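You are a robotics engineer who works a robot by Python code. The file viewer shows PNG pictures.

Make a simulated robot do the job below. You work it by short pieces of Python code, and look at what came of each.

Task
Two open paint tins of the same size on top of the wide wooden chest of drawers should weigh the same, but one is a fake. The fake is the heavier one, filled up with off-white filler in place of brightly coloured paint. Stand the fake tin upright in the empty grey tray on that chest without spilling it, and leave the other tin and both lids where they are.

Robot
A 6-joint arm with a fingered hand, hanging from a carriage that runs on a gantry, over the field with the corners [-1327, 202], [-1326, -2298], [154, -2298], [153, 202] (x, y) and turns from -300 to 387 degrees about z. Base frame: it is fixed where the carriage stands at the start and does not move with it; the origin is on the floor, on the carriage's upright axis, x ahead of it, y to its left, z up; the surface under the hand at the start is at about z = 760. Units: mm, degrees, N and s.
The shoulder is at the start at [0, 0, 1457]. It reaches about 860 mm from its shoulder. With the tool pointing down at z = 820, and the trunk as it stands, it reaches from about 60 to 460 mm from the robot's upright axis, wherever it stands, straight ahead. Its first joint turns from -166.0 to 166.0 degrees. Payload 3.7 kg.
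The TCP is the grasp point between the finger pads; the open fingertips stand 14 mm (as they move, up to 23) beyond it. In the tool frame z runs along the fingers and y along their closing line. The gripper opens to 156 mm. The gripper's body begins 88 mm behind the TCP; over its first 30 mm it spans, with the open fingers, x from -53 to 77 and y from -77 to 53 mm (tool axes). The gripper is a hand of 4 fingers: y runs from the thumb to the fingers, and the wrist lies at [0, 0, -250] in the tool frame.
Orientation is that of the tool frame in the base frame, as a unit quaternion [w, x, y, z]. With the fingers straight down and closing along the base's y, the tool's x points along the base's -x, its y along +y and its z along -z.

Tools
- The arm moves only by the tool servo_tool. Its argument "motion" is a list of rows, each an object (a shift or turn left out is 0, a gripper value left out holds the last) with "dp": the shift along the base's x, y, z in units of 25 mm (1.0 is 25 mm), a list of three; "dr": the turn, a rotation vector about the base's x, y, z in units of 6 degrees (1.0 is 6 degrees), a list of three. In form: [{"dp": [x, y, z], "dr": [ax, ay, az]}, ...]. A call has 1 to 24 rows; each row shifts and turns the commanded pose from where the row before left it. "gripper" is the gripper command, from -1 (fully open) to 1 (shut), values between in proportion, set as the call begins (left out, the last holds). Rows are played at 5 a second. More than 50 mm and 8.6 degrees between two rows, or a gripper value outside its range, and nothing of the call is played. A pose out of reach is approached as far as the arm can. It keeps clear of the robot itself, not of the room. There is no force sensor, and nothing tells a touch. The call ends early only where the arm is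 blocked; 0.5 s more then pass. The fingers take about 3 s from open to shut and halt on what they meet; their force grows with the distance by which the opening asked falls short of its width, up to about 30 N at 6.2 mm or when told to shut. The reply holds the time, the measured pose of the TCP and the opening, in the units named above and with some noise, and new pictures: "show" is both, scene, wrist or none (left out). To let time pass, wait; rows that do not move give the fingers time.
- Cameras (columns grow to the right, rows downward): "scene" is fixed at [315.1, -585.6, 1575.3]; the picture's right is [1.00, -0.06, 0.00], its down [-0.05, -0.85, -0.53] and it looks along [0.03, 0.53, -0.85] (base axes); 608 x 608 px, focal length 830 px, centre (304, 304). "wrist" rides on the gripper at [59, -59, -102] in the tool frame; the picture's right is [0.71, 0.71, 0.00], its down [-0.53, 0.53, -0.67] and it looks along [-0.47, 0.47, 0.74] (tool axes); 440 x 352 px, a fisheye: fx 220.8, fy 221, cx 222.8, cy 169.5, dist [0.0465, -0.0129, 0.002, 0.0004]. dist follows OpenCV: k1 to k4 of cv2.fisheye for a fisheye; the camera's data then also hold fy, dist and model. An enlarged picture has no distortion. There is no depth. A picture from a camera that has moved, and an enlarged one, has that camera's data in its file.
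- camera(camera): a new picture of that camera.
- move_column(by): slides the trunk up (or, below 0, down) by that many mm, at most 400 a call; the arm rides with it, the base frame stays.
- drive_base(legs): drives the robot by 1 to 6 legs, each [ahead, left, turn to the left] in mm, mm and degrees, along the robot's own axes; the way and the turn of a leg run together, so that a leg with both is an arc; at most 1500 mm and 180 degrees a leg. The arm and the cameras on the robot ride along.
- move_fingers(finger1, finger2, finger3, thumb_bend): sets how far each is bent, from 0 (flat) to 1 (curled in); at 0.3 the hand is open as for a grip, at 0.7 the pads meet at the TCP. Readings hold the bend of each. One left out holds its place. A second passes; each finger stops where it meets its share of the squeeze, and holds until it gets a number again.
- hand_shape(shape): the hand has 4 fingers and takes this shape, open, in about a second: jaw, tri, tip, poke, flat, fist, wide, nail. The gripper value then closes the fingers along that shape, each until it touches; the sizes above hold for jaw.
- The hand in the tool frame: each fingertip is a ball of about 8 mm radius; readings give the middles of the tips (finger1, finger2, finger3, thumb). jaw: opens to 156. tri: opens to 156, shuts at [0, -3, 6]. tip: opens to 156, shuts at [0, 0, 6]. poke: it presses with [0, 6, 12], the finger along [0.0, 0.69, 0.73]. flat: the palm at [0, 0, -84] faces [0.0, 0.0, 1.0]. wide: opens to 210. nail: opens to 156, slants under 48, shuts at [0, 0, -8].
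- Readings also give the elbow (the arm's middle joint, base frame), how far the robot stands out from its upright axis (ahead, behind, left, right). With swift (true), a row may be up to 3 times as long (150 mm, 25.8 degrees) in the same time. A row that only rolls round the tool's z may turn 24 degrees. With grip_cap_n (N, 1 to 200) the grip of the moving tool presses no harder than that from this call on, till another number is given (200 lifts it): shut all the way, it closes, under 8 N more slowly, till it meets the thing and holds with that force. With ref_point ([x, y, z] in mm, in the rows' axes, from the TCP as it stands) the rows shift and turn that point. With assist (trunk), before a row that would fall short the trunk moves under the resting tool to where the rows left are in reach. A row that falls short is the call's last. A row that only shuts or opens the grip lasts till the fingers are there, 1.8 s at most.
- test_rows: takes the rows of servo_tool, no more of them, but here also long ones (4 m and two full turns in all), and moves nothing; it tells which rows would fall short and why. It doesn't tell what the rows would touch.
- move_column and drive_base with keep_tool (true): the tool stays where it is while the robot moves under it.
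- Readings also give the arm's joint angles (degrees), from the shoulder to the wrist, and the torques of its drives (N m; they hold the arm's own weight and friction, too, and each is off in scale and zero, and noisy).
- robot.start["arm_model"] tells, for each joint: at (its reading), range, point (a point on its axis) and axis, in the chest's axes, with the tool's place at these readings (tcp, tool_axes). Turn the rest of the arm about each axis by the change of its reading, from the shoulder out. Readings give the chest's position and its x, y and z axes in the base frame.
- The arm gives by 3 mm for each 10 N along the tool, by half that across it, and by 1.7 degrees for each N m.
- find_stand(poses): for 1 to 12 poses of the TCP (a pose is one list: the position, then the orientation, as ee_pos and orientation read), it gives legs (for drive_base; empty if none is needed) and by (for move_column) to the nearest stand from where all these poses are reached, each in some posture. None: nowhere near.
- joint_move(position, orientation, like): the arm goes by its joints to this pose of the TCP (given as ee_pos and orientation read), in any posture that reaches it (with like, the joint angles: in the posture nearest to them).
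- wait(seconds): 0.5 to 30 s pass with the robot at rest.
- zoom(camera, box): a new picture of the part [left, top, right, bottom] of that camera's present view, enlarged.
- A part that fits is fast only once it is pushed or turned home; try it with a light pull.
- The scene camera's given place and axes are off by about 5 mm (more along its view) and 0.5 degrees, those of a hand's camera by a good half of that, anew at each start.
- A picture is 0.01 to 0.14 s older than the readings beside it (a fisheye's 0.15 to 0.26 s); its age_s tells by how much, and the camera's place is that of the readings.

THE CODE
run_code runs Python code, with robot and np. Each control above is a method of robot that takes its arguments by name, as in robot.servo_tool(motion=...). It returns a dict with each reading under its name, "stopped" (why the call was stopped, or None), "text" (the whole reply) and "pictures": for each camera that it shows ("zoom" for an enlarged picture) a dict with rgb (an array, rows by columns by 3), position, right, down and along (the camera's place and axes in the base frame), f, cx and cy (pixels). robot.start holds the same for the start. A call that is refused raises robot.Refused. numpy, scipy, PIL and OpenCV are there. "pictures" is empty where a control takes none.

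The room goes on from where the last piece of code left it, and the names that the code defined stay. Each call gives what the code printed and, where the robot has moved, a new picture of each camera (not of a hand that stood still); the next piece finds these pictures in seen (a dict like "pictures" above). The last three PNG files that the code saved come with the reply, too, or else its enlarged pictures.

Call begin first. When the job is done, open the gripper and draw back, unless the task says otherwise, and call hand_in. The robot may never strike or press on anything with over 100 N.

Request:
begin()

```text
The code runs in /workdir/runs/start0.
time: 0.0
ee_pos: [437.2, -41.1, 991.3]
orientation: [0.001, 0.0, 1.0, 0.0]
gripper_width: 156.0
shape: jaw
bend: [0.3, 0.3, 0.3, 0.3]
fingertips: [[86.9, 0.2, 6.6], [-0.5, 85.8, 5.7], [-86.4, 0.3, 5.9], [-0.3, -85.5, 6.9]]
joint angles: [5.4, 26.2, 0.0, 87.2, 0.0, -113.4, -95.4]
joint torques: [-1.19, 13.88, 1.55, 7.43, -0.16, 0.23, -0.07]
elbow: [181.4, -16.0, 1167.7]
trunk travel left (down, up): [-524.0, 155.0]
robot x, y, heading: [-3.4, -1.4, -0.0]
stands out: [532.0, 94.0, 94.0, 136.0]
chest position: [-0.1, -0.0, 1457.4]
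chest axes: [[1.0, 0.0, 0.0], [0.0, 1.0, 0.0], [0.0, 0.0, 1.0]]
at 0 s; pictures: scene, wrist
```

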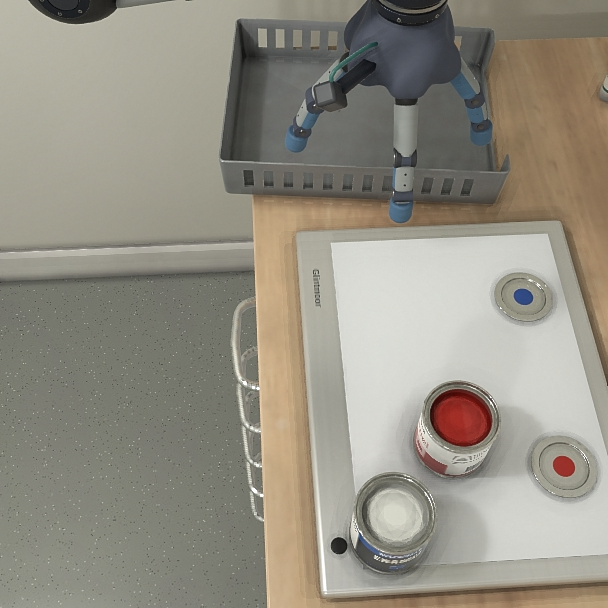

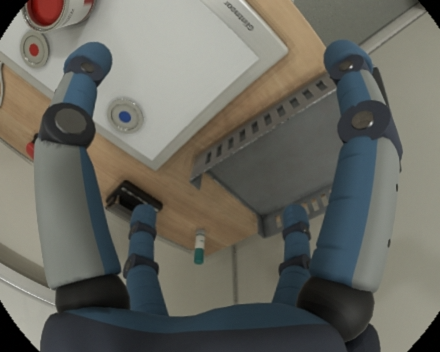

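```python
print(robot.start.keys())
for k,v in robot.start.items():
    if k not in('pictures',): print(k, v)
for c,p in robot.start['pictures'].items():
    print(c,{k:v for k,v in p.items() if k!='rgb'})
from PIL import Image
z1=robot.zoom(camera='scene',box=[330,440,470,580])
z2=robot.zoom(camera='scene',box=[390,360,530,500])
z3=robot.zoom(camera='scene',box=[210,0,520,310])
for i,z in enumerate([z1,z2,z3]):
    p=z['pictures']['zoom']; print({k:v for k,v in p.items() if k!='rgb'},p['rgb'].shape)
    Image.fromarray(p['rgb']).save(f'z{i}.png')
```

```text
dict_keys(['stopped', 'text', 'time', 'ee_pos', 'orientation', 'gripper_width', 'shape', 'bend', 'fingertips', 'joint angles', 'joint torques', 'elbow', 'trunk travel left (down, up)', 'robot x, y, heading', 'stands out', 'chest position', 'chest axes', 'pictures', 'arm_model'])
stopped None
text time: 0.0
ee_pos: [437.2, -41.1, 991.3]
orientation: [0.001, 0.0, 1.0, 0.0]
gripper_width: 156.0
shape: jaw
bend: [0.3, 0.3, 0.3, 0.3]
fingertips: [[86.9, 0.2, 6.6], [-0.5, 85.8, 5.7], [-86.4, 0.3, 5.9], [-0.3, -85.5, 6.9]]
joint angles: [5.4, 26.2, 0.0, 87.2, 0.0, -113.4, -95.4]
joint torques: [-1.19, 13.88, 1.55, 7.43, -0.16, 0.23, -0.07]
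elbow: [181.4, -16.0, 1167.7]
trunk travel left (down, up): [-524.0, 155.0]
robot x, y, heading: [-3.4, -1.4, -0.0]
stands out: [532.0, 94.0, 94.0, 136.0]
chest position: [-0.1, -0.0, 1457.4]
chest axes: [[1.0, 0.0, 0.0], [0.0, 1.0, 0.0], [0.0, 0.0, 1.0]]
time 0.0
ee_pos [437.2, -41.1, 991.3]
orientation [0.001, 0.0, 1.0, 0.0]
gripper_width 156.0
shape jaw
bend [0.3, 0.3, 0.3, 0.3]
fingertips [[86.9, 0.2, 6.6], [-0.5, 85.8, 5.7], [-86.4, 0.3, 5.9], [-0.3, -85.5, 6.9]]
joint angles [5.4, 26.2, 0.0, 87.2, 0.0, -113.4, -95.4]
joint torques [-1.19, 13.88, 1.55, 7.43, -0.16, 0.23, -0.07]
elbow [181.4, -16.0, 1167.7]
trunk travel left (down, up) [-524.0, 155.0]
robot x, y, heading [-3.4, -1.4, -0.0]
stands out [532.0, 94.0, 94.0, 136.0]
chest position [-0.1, -0.0, 1457.4]
chest axes [[1.0, 0.0, 0.0], [0.0, 1.0, 0.0], [0.0, 0.0, 1.0]]
arm_model {'at': [5.36, 26.23, 0.0, 87.19, -0.01, -113.42, -95.35], 'range': [[-164.0, 164.0], [-66.0, 124.0], [0.0, 0.0], [2.0, 147.0], [-84.0, 84.0], [-115.0, 115.0], [-172.0, 172.0]], 'point': [[0.0, 0.0, 98.4], [0.0, 0.0, 0.0], [44.8, -4.2, -91.3], [180.7, -17.0, -288.9], [370.4, -34.8, -244.6], [437.3, -41.0, -215.6], [437.3, -41.0, -285.6]], 'axis': [[0.0, 0.0, -1.0], [-0.0934, -0.9956, 0.0], [0.0, 0.0, 0.0], [-0.0934, -0.9956, 0.0], [0.3957, -0.0371, -0.9176], [-0.0933, -0.9956, 0.0], [0.0, 0.0, -1.0]], 'slides': [False, False, False, False, False, False, False], 'tcp': [437.3, -41.0, -465.9], 'tool_axes': [[-1.0, 0.0001, 0.0], [0.0001, 1.0, 0.0], [0.0, 0.0, -1.0]]}
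scene {'position': array([ 315.1, -585.6, 1575.3]), 'right': array([ 0.998 , -0.0631,  0.    ]), 'down': array([-0.0536, -0.8472, -0.5285]), 'along': array([ 0.0334,  0.5275, -0.8489]), 'f': 830.0, 'cx': 304.0, 'cy': 304.0, 'age_s': 0.082}
wrist {'position': array([ 377.5, -100.1, 1092.8]), 'right': array([-0.7076,  0.7066,  0.0011]), 'down': array([0.5264, 0.5261, 0.6679]), 'along': array([ 0.4713,  0.4733, -0.7442]), 'f': 220.8, 'cx': 222.8, 'cy': 169.5, 'fy': 221.0, 'dist': array([ 0.0465, -0.0129,  0.002 ,  0.0004]), 'model': 'fisheye', 'age_s': 0.219}
{'position': array([ 315.1, -585.6, 1575.3]), 'right': array([ 0.998 , -0.0631,  0.    ]), 'down': array([-0.0536, -0.8472, -0.5285]), 'along': array([ 0.0334,  0.5275, -0.8489]), 'f': 3604.5, 'cx': -112.9, 'cy': -590.6, 'age_s': 0.082} (608, 608, 3)
{'position': array([ 315.1, -585.6, 1575.3]), 'right': array([ 0.998 , -0.0631,  0.    ]), 'down': array([-0.0536, -0.8472, -0.5285]), 'along': array([ 0.0334,  0.5275, -0.8489]), 'f': 3604.5, 'cx': -373.5, 'cy': -243.2, 'age_s': 0.082} (608, 608, 3)
{'position': array([ 315.1, -585.6, 1575.3]), 'right': array([ 0.998 , -0.0631,  0.    ]), 'down': array([-0.0536, -0.8472, -0.5285]), 'along': array([ 0.0334,  0.5275, -0.8489]), 'f': 1627.8, 'cx': 184.4, 'cy': 596.2, 'age_s': 0.082} (608, 608, 3)
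at 0 s; pictures: z0.png, z1.png, z2.png
```

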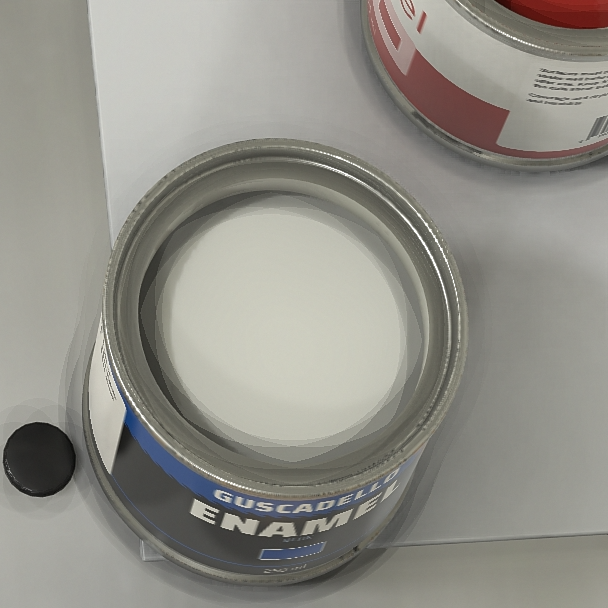

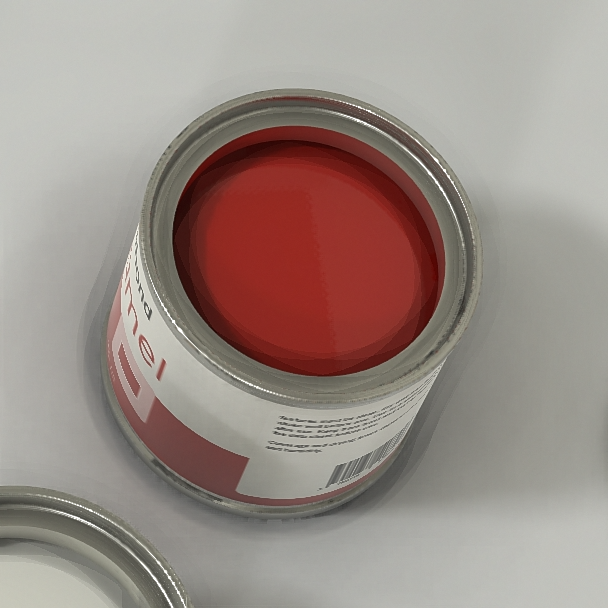

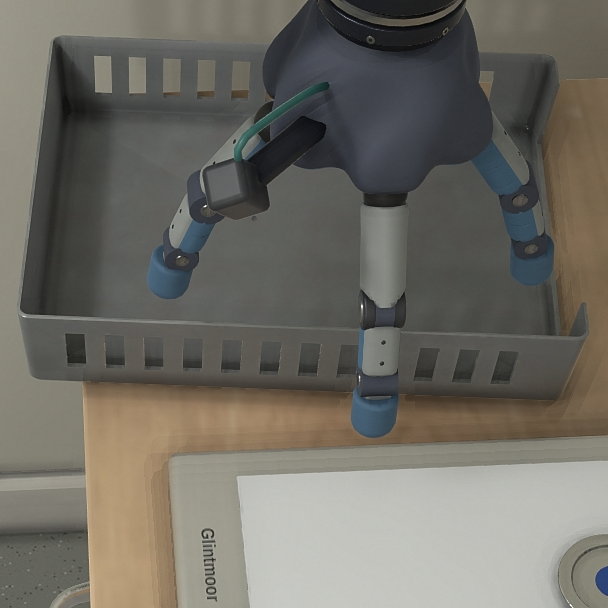

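```python
import cv2
from scipy.optimize import least_squares
from scipy.spatial.transform import Rotation as Rot
def ray(p,u,v):
    if p.get('model')=='fisheye':
        K=np.array([[p['f'],0,p['cx']],[0,p['fy'],p['cy']],[0,0,1]])
        x,y=cv2.fisheye.undistortPoints(np.array([[[u,v]]],float),K,np.array(p['dist'],float))[0,0]
    else:
        x,y=(u-p['cx'])/p['f'],(v-p['cy'])/p['f']
    d=p['right']*x+p['down']*y+p['along']; return d/np.linalg.norm(d)
def onz(p,u,v,z):
    d=ray(p,u,v); return p['position']+d*(z-p['position'][2])/d[2]
def proj(p,P):
    P=np.atleast_2d(P)-p['position']
    c=np.c_[P@p['right'],P@p['down'],P@p['along']]
    if p.get('model')=='fisheye':
        r=np.hypot(c[:,0],c[:,1]); th=np.arctan2(r,c[:,2]); k=p['dist']
        td=th*(1+k[0]*th**2+k[1]*th**4+k[2]*th**6+k[3]*th**8)
        return np.c_[p['cx']+p['f']*td*c[:,0]/r,p['cy']+p['fy']*td*c[:,1]/r]
    return np.c_[p['cx']+p['f']*c[:,0]/c[:,2],p['cy']+p['f']*c[:,1]/c[:,2]]
def tri(obs):
    A=np.zeros((3,3));b=np.zeros(3)
    for p,u,v in obs:
        d=ray(p,u,v);M=np.eye(3)-np.outer(d,d);A+=M;b+=M@p['position']
    P=np.linalg.solve(A,b)
    return P,[np.linalg.norm(np.cross(P-p['position'],ray(p,u,v))) for p,u,v in obs]
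S=robot.start['pictures']['scene'];W=robot.start['pictures']['wrist']
print('blue lid',tri([(S,523,297),(W,125,116.5)]))
print('red lid',tri([(S,564,466),(W,34,49.5)]))
Z0=z1['pictures']['zoom'];Z1=z2['pictures']['zoom'];Z2=z3['pictures']['zoom']
def circ(P):
    P=np.array(P)[:,:2];A=np.c_[2*P,np.ones(len(P))];s=np.linalg.lstsq(A,(P**2).sum(1),rcond=None)[0]
    return s[:2],np.sqrt(s[2]+s[:2]@s[:2])
top=[(103,300),(275,138),(467,320),(300,496),(152,185),(410,195),(418,445),(150,435)]
bot=[(83,410),(100,480),(160,552),(265,585),(350,563)]
for z in (820,830,840,850,860): print(z,circ([onz(Z0,*q,z) for q in top]))
for z in (760,770,780): print(z,circ([onz(Z0,*q,z) for q in bot]))
for q in [(220,155),(238,19),(494,29),(509,171)]: print([onz(S,*q,z).round() for z in (800,820,840)])
for q in [(226,193),(496,203),(253,197),(268,607),(500,40)]: print(onz(S,*q,760).round())
Image.fromarray(W['rgb']).resize((1320,1056),Image.LANCZOS).save('w.png')
```

```text
blue lid (array([ 594.20573416, -102.13200981,  791.85282778]), [np.float64(3.7394631980045143), np.float64(3.739463198004469)])
red lid (array([ 597.495498  , -299.90124643,  786.68817597]), [np.float64(4.4508090274478755), np.float64(4.450809027447944)])
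820 (array([ 414.92817569, -348.31305783]), np.float64(38.9721784127295))
830 (array([ 413.60647338, -351.45468291]), np.float64(38.45619564544935))
840 (array([ 412.28477106, -354.59630799]), np.float64(37.94021287816552))
850 (array([ 410.96306875, -357.73793307]), np.float64(37.42423011088409))
860 (array([ 409.64136644, -360.87955815]), np.float64(36.90824734360751))
760 (array([ 413.81289212, -351.33764376]), np.float64(39.22472179925423))
770 (array([ 412.60213667, -354.21097083]), np.float64(38.74361396421857))
780 (array([ 411.39138122, -357.0842979 ]), np.float64(38.26250612916864))
[array([255., 120., 800.]), array([257., 102., 820.]), array([259.,  83., 840.])]
[array([283., 371., 800.]), array([284., 346., 820.]), array([285., 322., 840.])]
[array([637., 328., 800.]), array([629., 304., 820.]), array([620., 281., 840.])]
[array([608.,  71., 800.]), array([600.,  55., 820.]), array([593.,  38., 840.])]
[259.  92. 760.]
[596.  55. 760.]
[293.  83. 760.]
[ 292. -413.  760.]
[658. 351. 760.]
at 0 s; pictures: w.png
```

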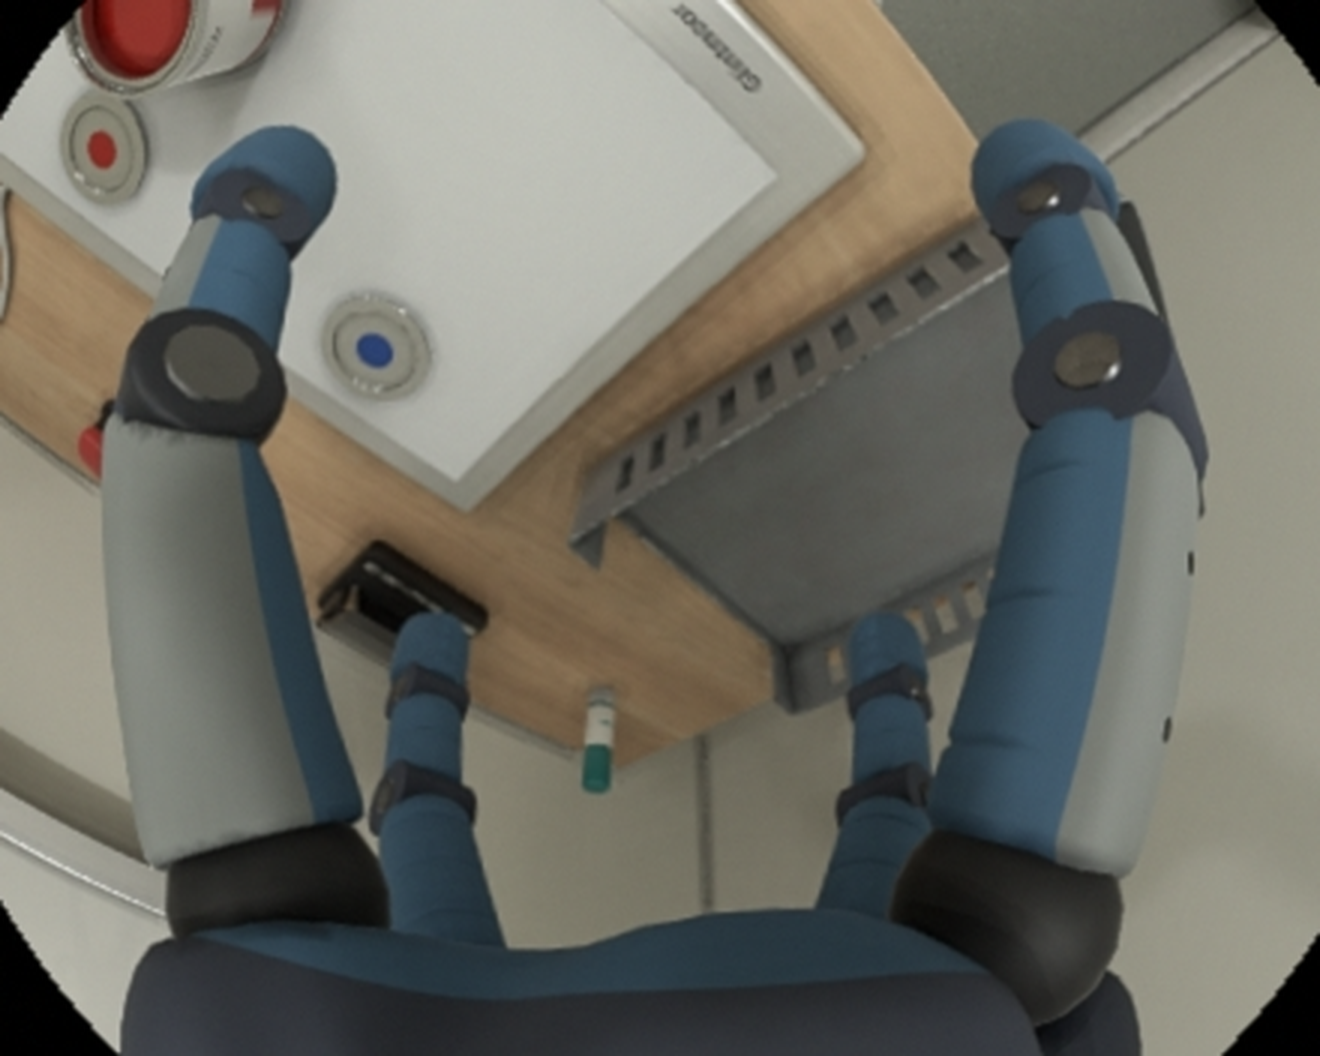

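```python
def show(r):
    print({k:r[k] for k in ('stopped','time','ee_pos','orientation','gripper_width','joint angles','robot x, y, heading') if k in r})
r=robot.drive_base(legs=[[110,-80,0]],keep_tool=True);show(r)
cur=r
def q2R(q): return Rot.from_quat([q[1],q[2],q[3],q[0]])
def rows_to(p,R=None,step=25,rstep=5,frm=None):
    frm=frm or cur
    dp=np.array(p,float)-np.array(frm['ee_pos'])
    dr=np.zeros(3) if R is None else (R*q2R(frm['orientation']).inv()).as_rotvec(degrees=True)
    n=int(max(1,np.ceil(np.linalg.norm(dp)/step),np.ceil(np.linalg.norm(dr)/rstep)))
    return [{'dp':list(map(float,dp/n/25)),'dr':list(map(float,dr/n/6))} for _ in range(n)]
def go(p,R=None,step=25,rstep=5,**kw):
    global cur
    rows=rows_to(p,R,step,rstep)
    for i in range(0,len(rows),24):
        cur=robot.servo_tool(motion=rows[i:i+24],**kw)
        if cur['stopped']: break
    show(cur); return cur
R0=q2R([0,0,1,0])
print(robot.test_rows(motion=rows_to([400,-300,1000],R0))['text'])
```

```text
{'stopped': None, 'time': 1.1, 'ee_pos': [436.5, -40.0, 990.6], 'orientation': [0.001, 0.0, 1.0, 0.0], 'gripper_width': 156.0, 'joint angles': [3.9, 23.4, 0.0, 91.8, 0.0, -115.2, -93.9], 'robot x, y, heading': [14.3, -12.7, 0.3]}
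every row is in reach
fingertips at the last pose, as now bent (base frame): [[315.0, -300.0, 995.0], [401.0, -214.0, 994.0], [487.0, -300.0, 994.0], [401.0, -386.0, 995.0]]
at 1 s; pictures: scene, wrist
```

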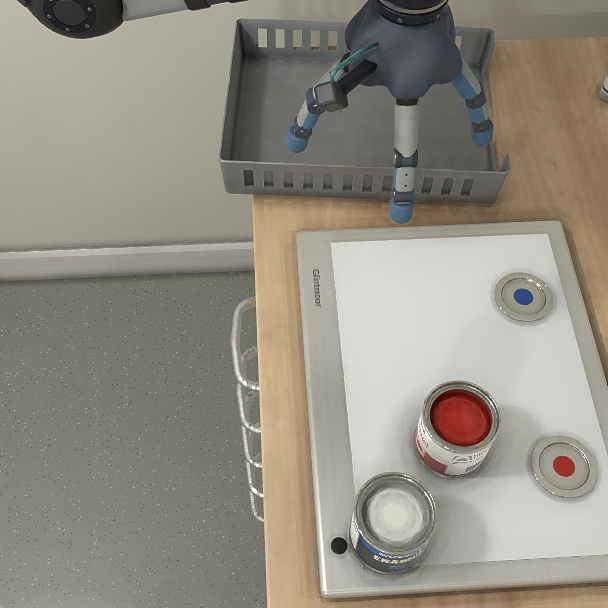

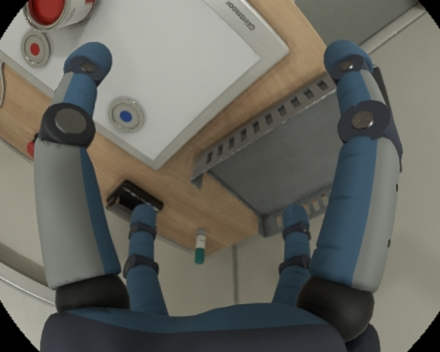

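```python
print(r['text'])
cur=robot.move_column(by=30);show(cur)
cur=robot.drive_base(legs=[[96,-70,0]]);show(cur)
print(robot.test_rows(motion=rows_to([430,-330,1010],R0))['text'])
```

```text
time: 1.1
ee_pos: [436.5, -40.0, 990.6]
orientation: [0.001, 0.0, 1.0, 0.0]
gripper_width: 156.0
shape: jaw
bend: [0.3, 0.3, 0.3, 0.3]
fingertips: [[86.9, 0.2, 6.6], [-0.5, 85.8, 5.7], [-86.4, 0.3, 5.9], [-0.3, -85.5, 6.9]]
joint angles: [3.9, 23.4, 0.0, 91.8, 0.0, -115.2, -93.9]
joint torques: [-1.88, 13.2, 1.43, 7.41, -0.14, 0.2, -0.04]
elbow: [181.9, -24.1, 1156.8]
trunk travel left (down, up): [-524.0, 155.0]
robot x, y, heading: [14.3, -12.7, 0.3]
stands out: [516.0, 94.0, 94.0, 124.0]
chest position: [14.7, -10.9, 1456.4]
chest axes: [[1.0, 0.0, -0.0002], [0.0, 1.0, 0.0001], [0.0002, -0.0001, 1.0]]
cut short: leg 1
{'stopped': None, 'time': 2.1, 'ee_pos': [437.8, -40.7, 1020.6], 'orientation': [0.001, 0.0, 1.0, 0.0], 'gripper_width': 156.0, 'joint angles': [3.9, 23.3, 0.0, 91.9, 0.0, -115.3, -93.9], 'robot x, y, heading': [14.2, -12.6, 0.3]}
{'stopped': None, 'time': 3.5, 'ee_pos': [533.3, -110.0, 1021.4], 'orientation': [0.001, -0.001, 1.0, 0.0], 'gripper_width': 156.0, 'joint angles': [3.9, 23.4, 0.0, 91.9, 0.0, -115.3, -93.9], 'robot x, y, heading': [110.5, -81.3, 0.3]}
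would fall short: row 1, 3, 6 (row 1: joint 5 at its end (1 is at the shoulder); short by 13.0 mm and 0.0 degrees; another posture of the arm reaches the last pose; with assist the robot looks for a place from which the rows are in reach)
fingertips at the last pose, as now bent (base frame): [[344.0, -330.0, 1004.0], [430.0, -244.0, 1004.0], [516.0, -330.0, 1004.0], [430.0, -416.0, 1004.0]]
at 3 s; pictures: scene, wrist
```

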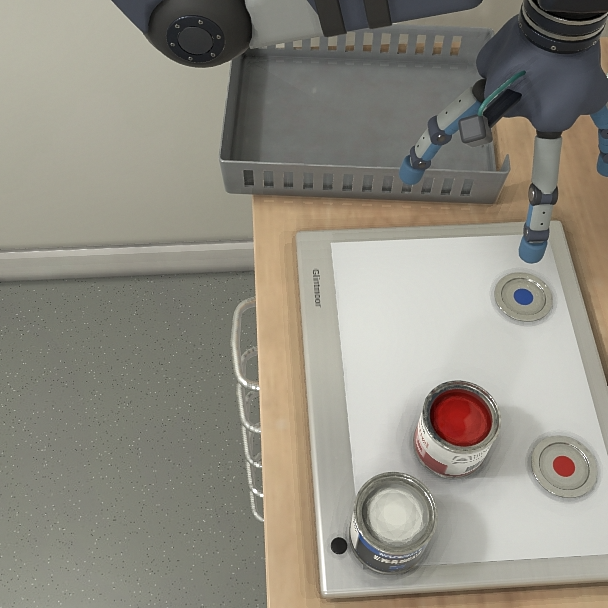

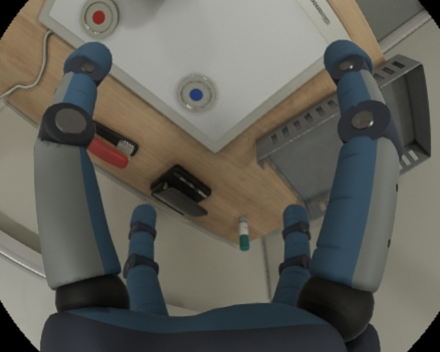

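```python
views=[dict(seen['wrist'])]
S1=dict(seen['scene'])
def snap(name=None):
    robot.wait(seconds=0.5)
    p=robot.camera(camera='wrist')['pictures']['wrist']; views.append(p)
    if name: Image.fromarray(p['rgb']).resize((1320,1056),Image.LANCZOS).save(name)
    return p
go([530,-110,965],R0)
print(robot.test_rows(motion=rows_to([460,-250,965],R0))['text'])
go([460,-250,965],R0); snap('a.png')
print(robot.test_rows(motion=rows_to([411,-355,965],R0))['text'])
go([411,-355,965],R0); snap('b.png')
```

```text
{'stopped': None, 'time': 4.5, 'ee_pos': [529.1, -109.6, 964.3], 'orientation': [0.0, -0.001, 1.0, 0.0], 'gripper_width': 156.0, 'joint angles': [3.9, 20.7, 0.0, 83.8, 0.0, -104.5, -93.9], 'robot x, y, heading': [110.7, -81.6, 0.3]}
every row is in reach
fingertips at the last pose, as now bent (base frame): [[375.0, -250.0, 959.0], [461.0, -164.0, 959.0], [547.0, -250.0, 959.0], [460.0, -336.0, 959.0]]
{'stopped': None, 'time': 6.3, 'ee_pos': [460.6, -251.1, 965.5], 'orientation': [0.001, -0.001, 1.0, 0.001], 'gripper_width': 156.0, 'joint angles': [26.0, 15.2, 0.0, 92.5, 0.3, -107.7, -116.3], 'robot x, y, heading': [110.7, -81.6, 0.3]}
every row is in reach
fingertips at the last pose, as now bent (base frame): [[325.0, -354.0, 959.0], [411.0, -268.0, 959.0], [497.0, -355.0, 958.0], [411.0, -440.0, 959.0]]
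{'stopped': None, 'time': 8.3, 'ee_pos': [410.9, -355.2, 965.2], 'orientation': [-0.003, 0.001, 1.0, 0.0], 'gripper_width': 156.0, 'joint angles': [42.6, 18.4, 0.0, 87.6, -0.5, -106.2, -131.9], 'robot x, y, heading': [110.7, -81.6, 0.3]}
at 9 s; pictures: scene, wrist, a.png, b.png
```

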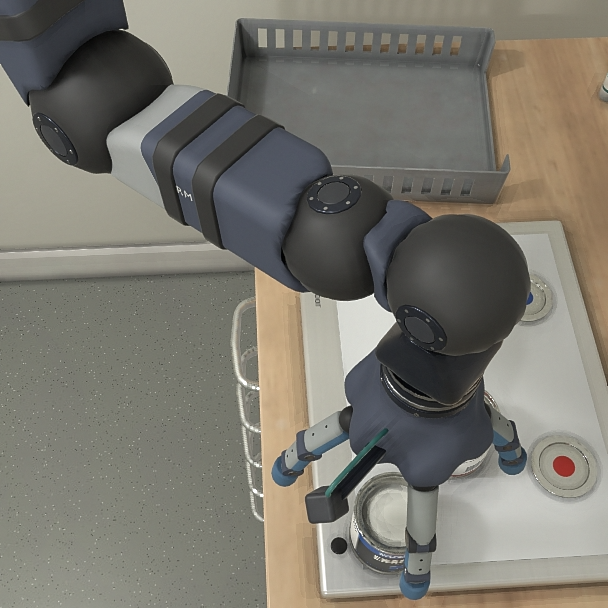

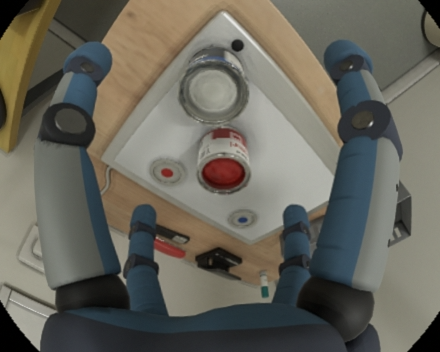

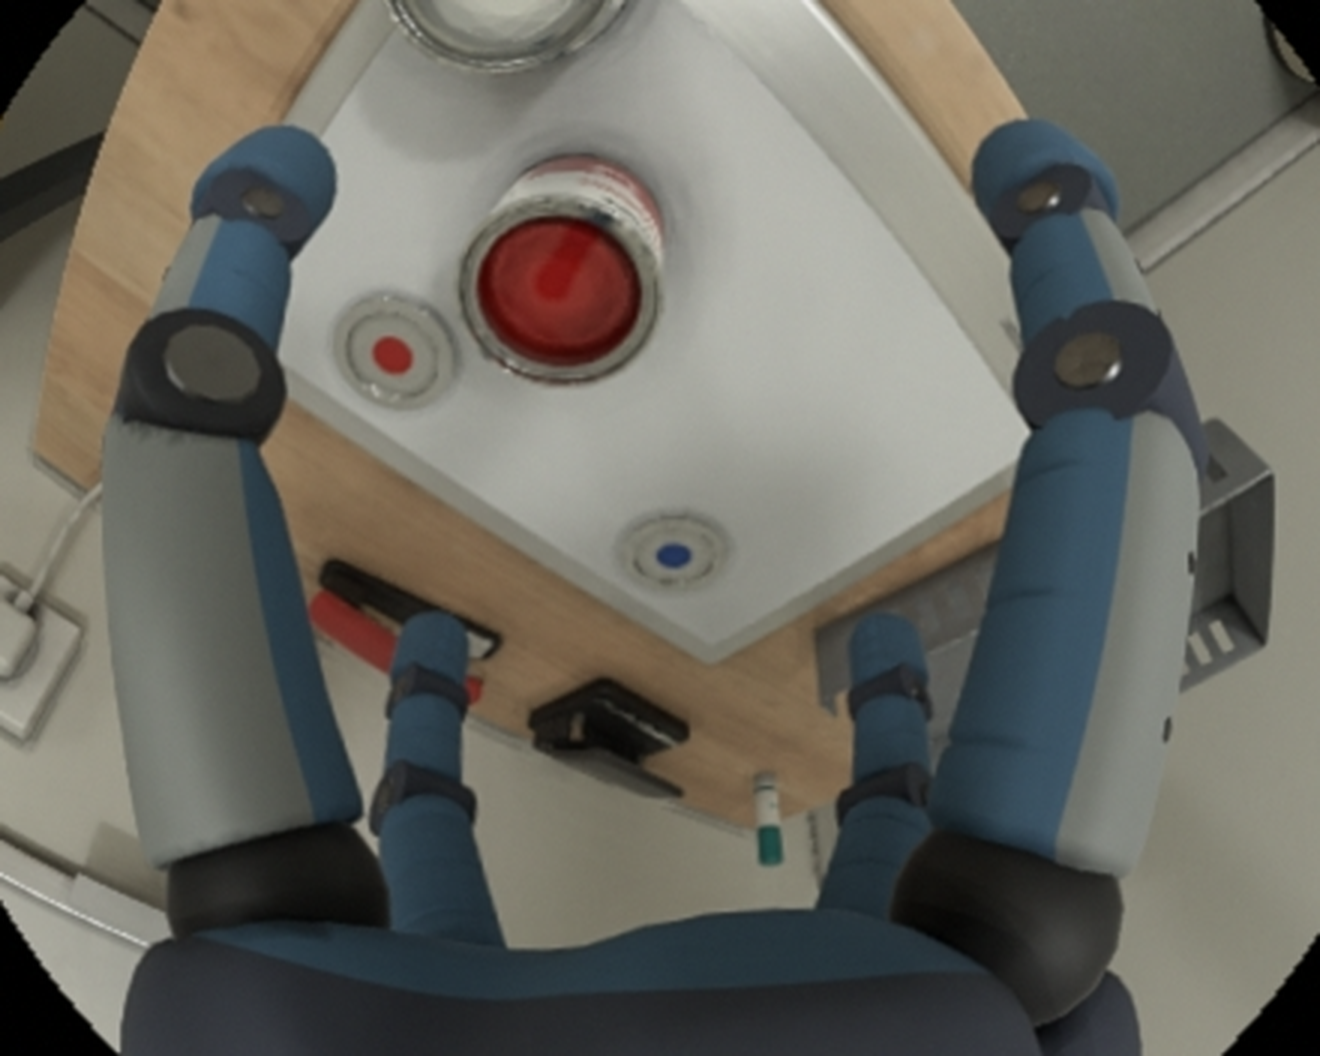

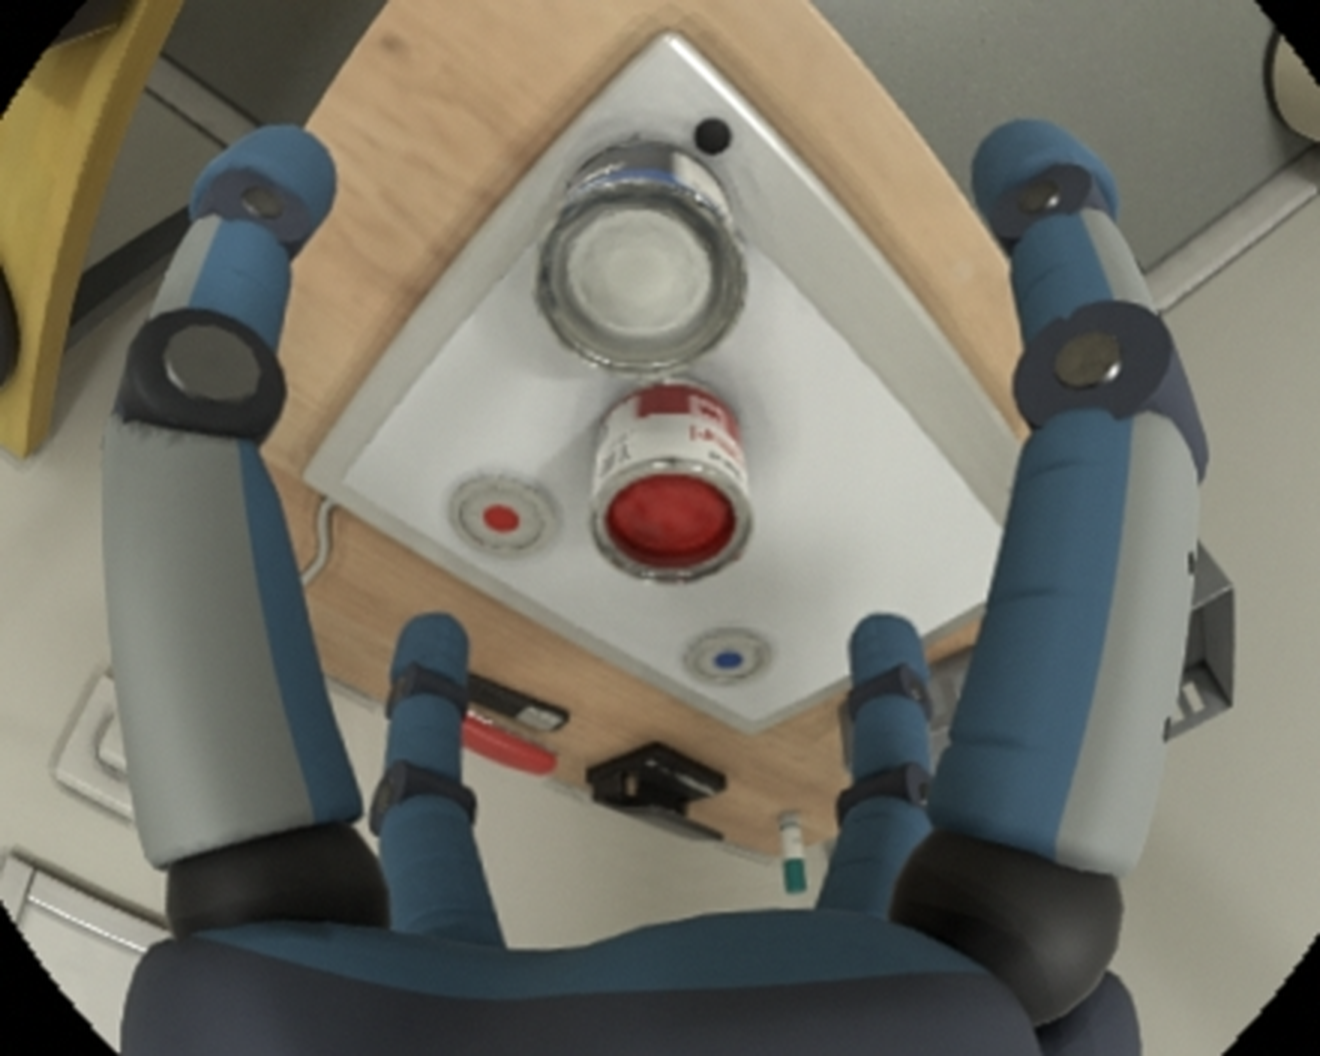

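```python
V0,Va,Vb=views[:3]
def w3(u,v): return ((u+0.5)/3-0.5,(v+0.5)/3-0.5)
print('blue',tri([(W,*w3(375,350)),(V0,196,95),(Va,*w3(673,555)),(Vb,*w3(728,659))]))
print('blue+S',tri([(S,523,297),(W,*w3(375,350)),(V0,196,95),(Va,*w3(673,555)),(Vb,*w3(728,659))]))
print('red',tri([(W,*w3(102,149)),(V0,98.5,17),(Va,*w3(392,355)),(Vb,*w3(501,518))]))
print('red+S',tri([(S,564,466),(W,*w3(102,149)),(V0,98.5,17),(Va,*w3(392,355)),(Vb,*w3(501,518))]))
print('knob',tri([(S,339,545.5),(Vb,*w3(713,135))]))
def fitrim(obs,x0):
    def f(x):
        out=[]
        for p,pts in obs:
            for q in pts:
                P=onz(p,*q,x[2]); out.append(np.hypot(*(P[:2]-x[:2]))-x[3])
        return out
    s=least_squares(f,x0); return s.x.round(1),np.round(s.fun,1)
fb=[w3(*q) for q in [(535,280),(640,373),(747,275),(640,186),(565,213),(718,210),(565,343),(718,343)]]
fa=[w3(*q) for q in [(388,5),(430,52),(495,73),(570,56),(625,10)]]
print('fake',fitrim([(Z0,top),(Vb,fb),(Va,fa)],[411,-355,850,38]))
print('fake wrist',fitrim([(Vb,fb),(Va,fa)],[411,-355,850,38]))
rs=[(139,220),(300,88),(483,260),(325,405),(185,130),(430,140),(440,362),(185,338)]
ra=[w3(*q) for q in [(459,285),(560,191),(662,285),(565,384),(490,217),(635,220),(632,358),(490,355)]]
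rb=[w3(*q) for q in [(590,515),(670,456),(753,518),(670,582),(612,560),(730,562)]]
print('red',fitrim([(Z1,rs),(Vb,rb),(Va,ra)],[480,-265,850,38]))
print('red wrist',fitrim([(Vb,rb),(Va,ra)],[480,-265,850,38]))
z=robot.zoom(camera='wrist',box=[160,30,270,140]);Zb=z['pictures']['zoom'];Image.fromarray(Zb['rgb']).save('zb.png')
z=robot.zoom(camera='scene',box=[400,0,608,208]);Zt=z['pictures']['zoom'];Image.fromarray(Zt['rgb']).save('zt.png')
```

```text
blue (array([ 605.24889182, -100.24570504,  782.79195666]), [np.float64(0.8517586077050694), np.float64(1.4503377287859116), np.float64(0.7796450066178569), np.float64(0.4708018368951035)])
blue+S (array([ 600.83126095, -101.67041211,  786.22670297]), [np.float64(7.714177794725819), np.float64(1.546473271236841), np.float64(3.0022442582528206), np.float64(2.8906626383104768), np.float64(2.90635219858421)])
red (array([ 604.22128084, -301.80885874,  784.64067574]), [np.float64(0.058302623969316354), np.float64(0.5771124177784344), np.float64(0.6455034262633872), np.float64(0.27420478176093244)])
red+S (array([ 600.45520961, -301.33991573,  787.12023839]), [np.float64(7.120610806246591), np.float64(2.262957886179111), np.float64(2.2897240736375153), np.float64(2.2962153157366556), np.float64(2.160623587177618)])
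knob (array([ 366.03723616, -371.71046197,  808.04327264]), [np.float64(5.161662334059109), np.float64(5.161662334058995)])
fake (array([ 416. , -358.4,  854.8,   37.2]), array([ 5.1, -0.8, -5.5,  1.3,  3.4, -4.9, -2.9,  5.5,  2. ,  0.1, -4.6,
       -5.1, -1.2, -4.6,  2. , -3. ,  3.1,  2.9,  2.6,  2.1,  2.5]))
fake wrist (array([ 421.5, -357.3,  848.5,   36.8]), array([ 0.8, -0.7, -0.2, -1.6, -0.3,  0.4,  0.1, -0.9,  1.7, -0.5, -1.3,
       -0.3,  2.8]))
red (array([ 487.2, -273.4,  858.2,   36.2]), array([ 5.1,  1.5, -3.3,  1.1,  3.7, -1.2, -2. ,  3.5,  2. ,  1.7, -3.7,
        0.2,  0.5, -3.2, -0. , -3.3, -2.8,  2.9, -2.6, -2.6,  0.1,  2.8]))
red wrist (array([ 493.5, -270.9,  850.7,   36.9]), array([-0.3,  1.2, -0.6,  1.4, -0.6, -0.1, -0.6,  0.2, -0.9,  0.5, -0.7,
        0.9, -0.7,  0.4]))
at 9 s; pictures: zb.png, zt.png
```

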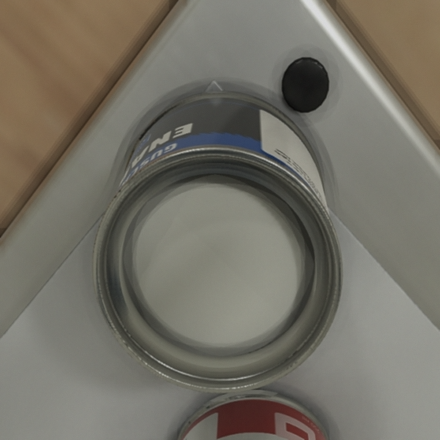

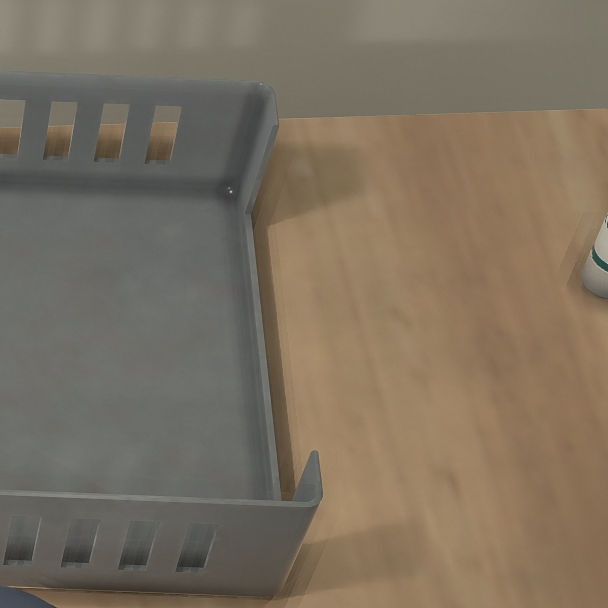

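```python
go([470,-200,965],R0)
go([470,0,965],R0); Vc=snap('c.png')
print(robot.test_rows(motion=rows_to([420,130,965],R0))['text'])
go([420,130,965],R0); Vd=snap('d.png')
go([440,195,965],R0); Ve=snap('e.png')
```

```text
{'stopped': None, 'time': 10.7, 'ee_pos': [470.6, -198.2, 965.1], 'orientation': [0.001, 0.002, 1.0, -0.003], 'gripper_width': 156.0, 'joint angles': [18.1, 13.3, 0.0, 95.0, -0.8, -108.1, -107.0], 'robot x, y, heading': [110.7, -81.6, 0.3]}
{'stopped': None, 'time': 12.7, 'ee_pos': [469.0, -0.8, 963.9], 'orientation': [0.002, -0.003, 1.0, 0.0], 'gripper_width': 156.0, 'joint angles': [-12.7, 11.5, 0.0, 97.5, 0.0, -108.8, -77.5], 'robot x, y, heading': [110.7, -81.6, 0.3]}
every row is in reach
fingertips at the last pose, as now bent (base frame): [[334.0, 131.0, 960.0], [420.0, 216.0, 960.0], [506.0, 130.0, 960.0], [419.0, 44.0, 960.0]]
{'stopped': None, 'time': 14.8, 'ee_pos': [419.8, 130.7, 965.5], 'orientation': [-0.001, 0.001, 1.0, -0.001], 'gripper_width': 156.0, 'joint angles': [-34.5, 13.2, 0.0, 95.3, 0.1, -108.6, -55.2], 'robot x, y, heading': [110.7, -81.6, 0.3]}
{'stopped': None, 'time': 16.3, 'ee_pos': [440.6, 194.6, 964.4], 'orientation': [-0.002, 0.001, 1.0, 0.003], 'gripper_width': 156.0, 'joint angles': [-40.1, 22.4, 0.0, 81.2, 1.6, -103.6, -51.2], 'robot x, y, heading': [110.7, -81.6, 0.3]}
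at 17 s; pictures: scene, wrist, c.png, d.png, e.png
```

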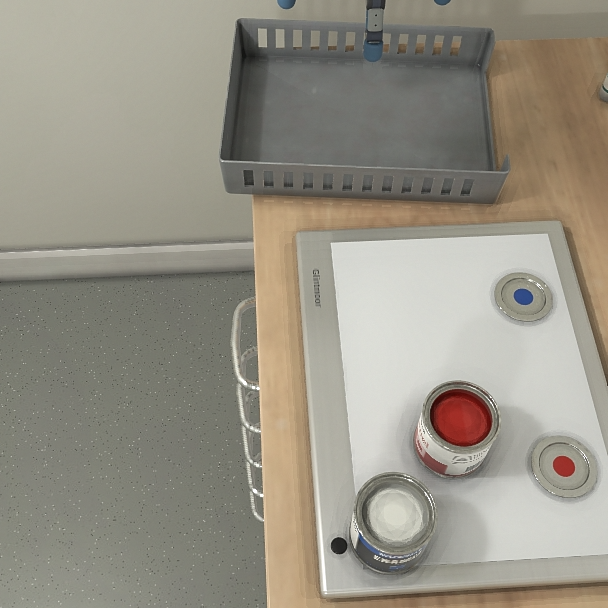

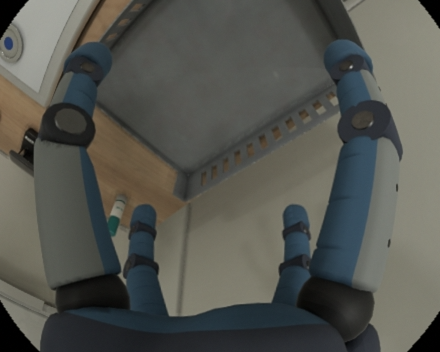

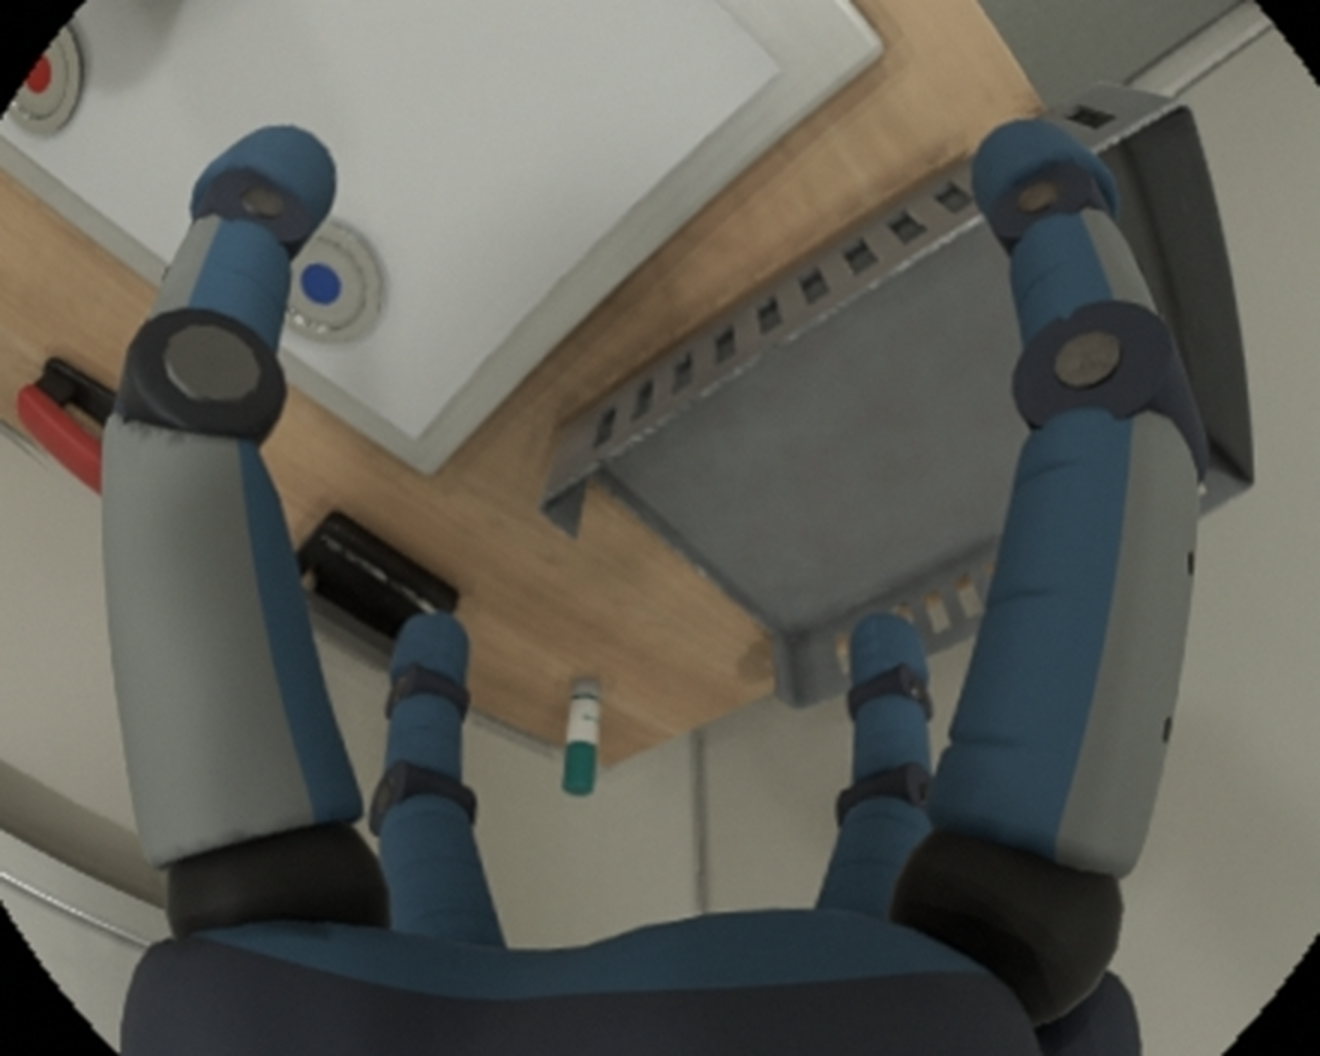

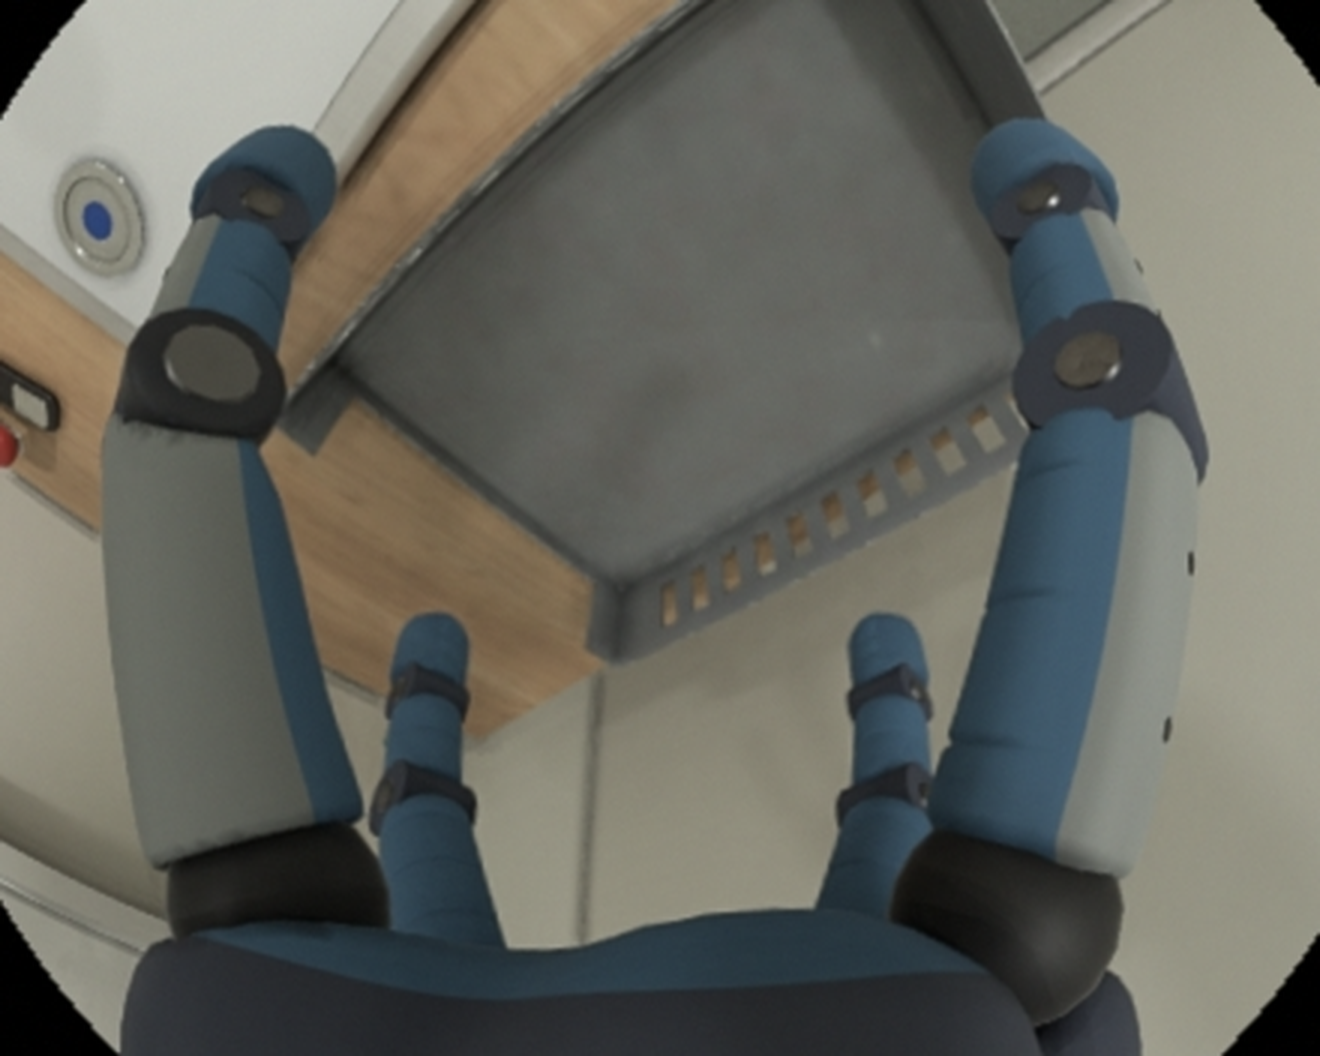

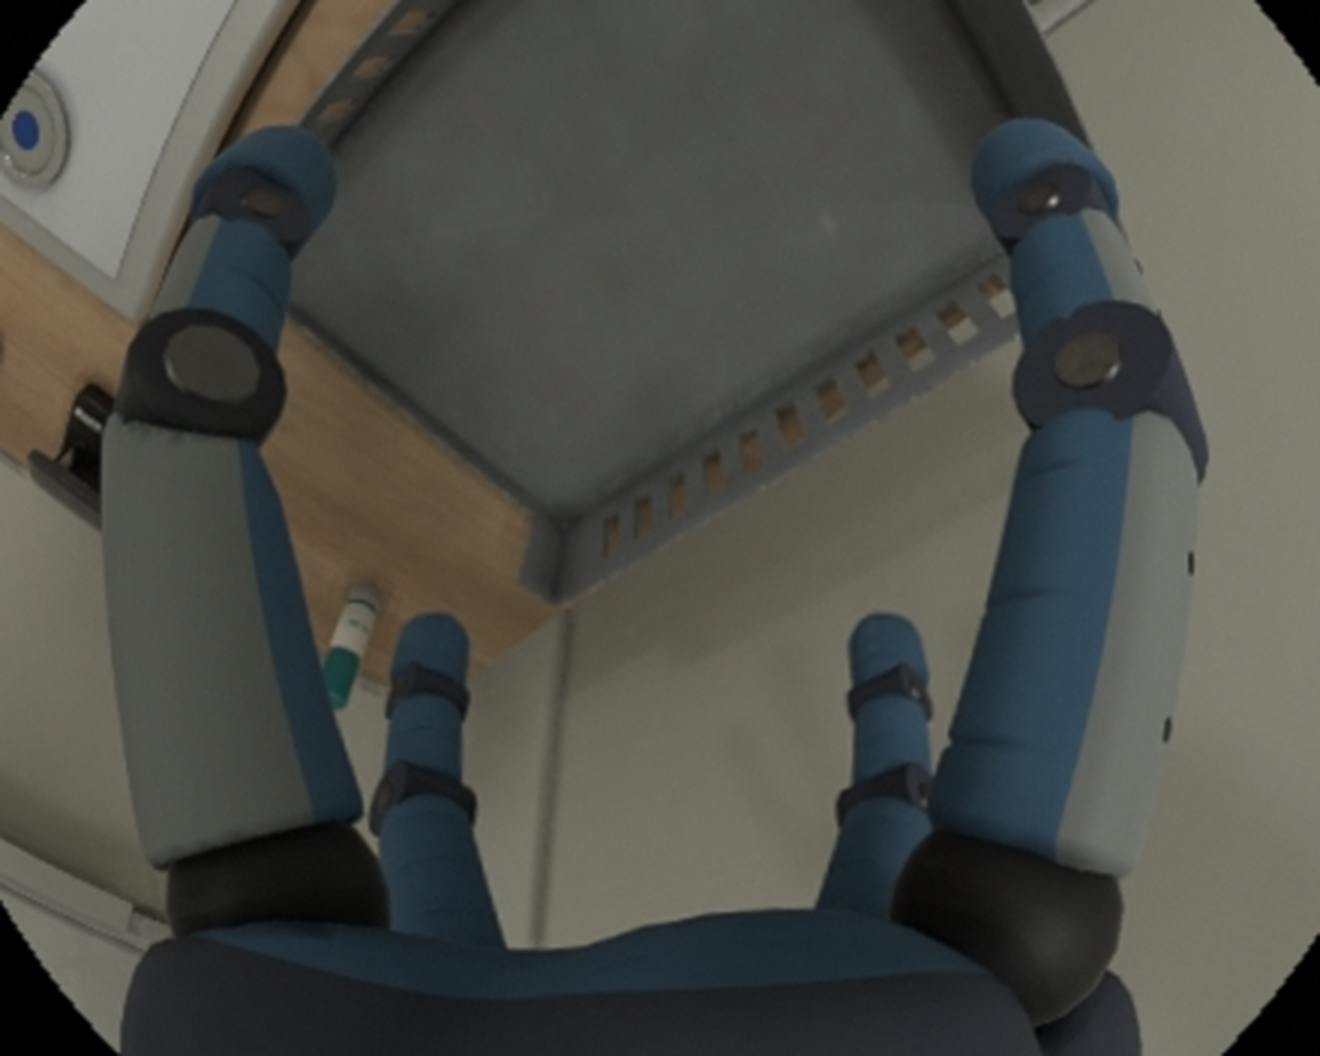

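```python
print('speck',tri([(Vd,*w3(875,340)),(Ve,*w3(827,222))]))
print('floor corner',tri([(Vc,*w3(793,636)),(Vd,*w3(622,590)),(Ve,*w3(566,523))]))
print('top far corner',tri([(Vc,*w3(795,706)),(Vd,*w3(615,664)),(Ve,*w3(556,605))]))
print('near tab tip',tri([(Vc,*w3(576,537)),(Vd,*w3(315,456))]))
print('near top corner',tri([(Vc,*w3(542,508)),(Vd,*w3(280,424))]))
print('blue',tri([(Vc,*w3(320,285)),(Vd,*w3(97,220)),(Ve,*w3(26,130)),(Va,*w3(673,555)),(Vb,*w3(728,659))]))
print('chest corner',tri([(Vc,*w3(610,768)),(Vd,*w3(476,745)),(Vb,*w3(800,862))]))
for q in [(1190,107),(1253,483)]: print(onz(Vc,*w3(*q),825))
print('board corner',tri([(Vc,*w3(779,70)),(W,*w3(776,176))]))
print('board corner2',tri([(Vc,*w3(416,438)),(W,*w3(458,481)),(Ve,*w3(117,277)),(Va,*w3(710,645))]))
for t in ([440,195,825],[430,190,820]): print(robot.test_rows(motion=rows_to(t,R0))['text'])
```

```text
speck (array([393.4349584 , 252.76455308, 768.36530183]), [np.float64(0.40887822672190915), np.float64(0.4088782267218796)])
floor corner (array([624.66080101, 288.60655968, 768.04815219]), [np.float64(0.4535160462906574), np.float64(0.44004381594381137), np.float64(0.07459146400773978)])
top far corner (array([637.79732158, 298.10005723, 819.64384289]), [np.float64(0.5851181051627576), np.float64(1.0755444606962559), np.float64(1.0739273918488865)])
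near tab tip (array([609.30225672,  73.49420448, 827.52391919]), [np.float64(0.23160523679647413), np.float64(0.23160523679649092)])
near top corner (array([608.23349553,  50.11180252, 824.20743134]), [np.float64(0.1607230040115422), np.float64(0.16072300401154113)])
blue (array([ 604.68017235, -102.10009444,  785.23112962]), [np.float64(1.444739354152459), np.float64(0.9208899537758668), np.float64(0.7455076556892365), np.float64(0.30278441733980593), np.float64(1.4844228964420847)])
chest corner (array([847.11739494, 311.93062941, 793.42370108]), [np.float64(6.625403430824767), np.float64(5.451499426583206), np.float64(5.9528474029295175)])
[266.76311672  87.26568361 825.        ]
[293.31758152 331.0808664  825.        ]
board corner (array([394.41994835, -12.79495395, 778.30114277]), [np.float64(0.3247903980797228), np.float64(0.3247903980796483)])
board corner2 (array([652.3343701 , -13.69916044, 781.95322251]), [np.float64(0.613620293232461), np.float64(1.5752853410953407), np.float64(0.8867983653873307), np.float64(1.3398304759708703)])
every row is in reach
fingertips at the last pose, as now bent (base frame): [[353.0, 195.0, 820.0], [439.0, 281.0, 820.0], [525.0, 195.0, 820.0], [439.0, 109.0, 820.0]]
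every row is in reach
fingertips at the last pose, as now bent (base frame): [[343.0, 190.0, 814.0], [429.0, 276.0, 815.0], [515.0, 190.0, 815.0], [429.0, 104.0, 815.0]]
at 17 s; pictures: scene, wrist
```

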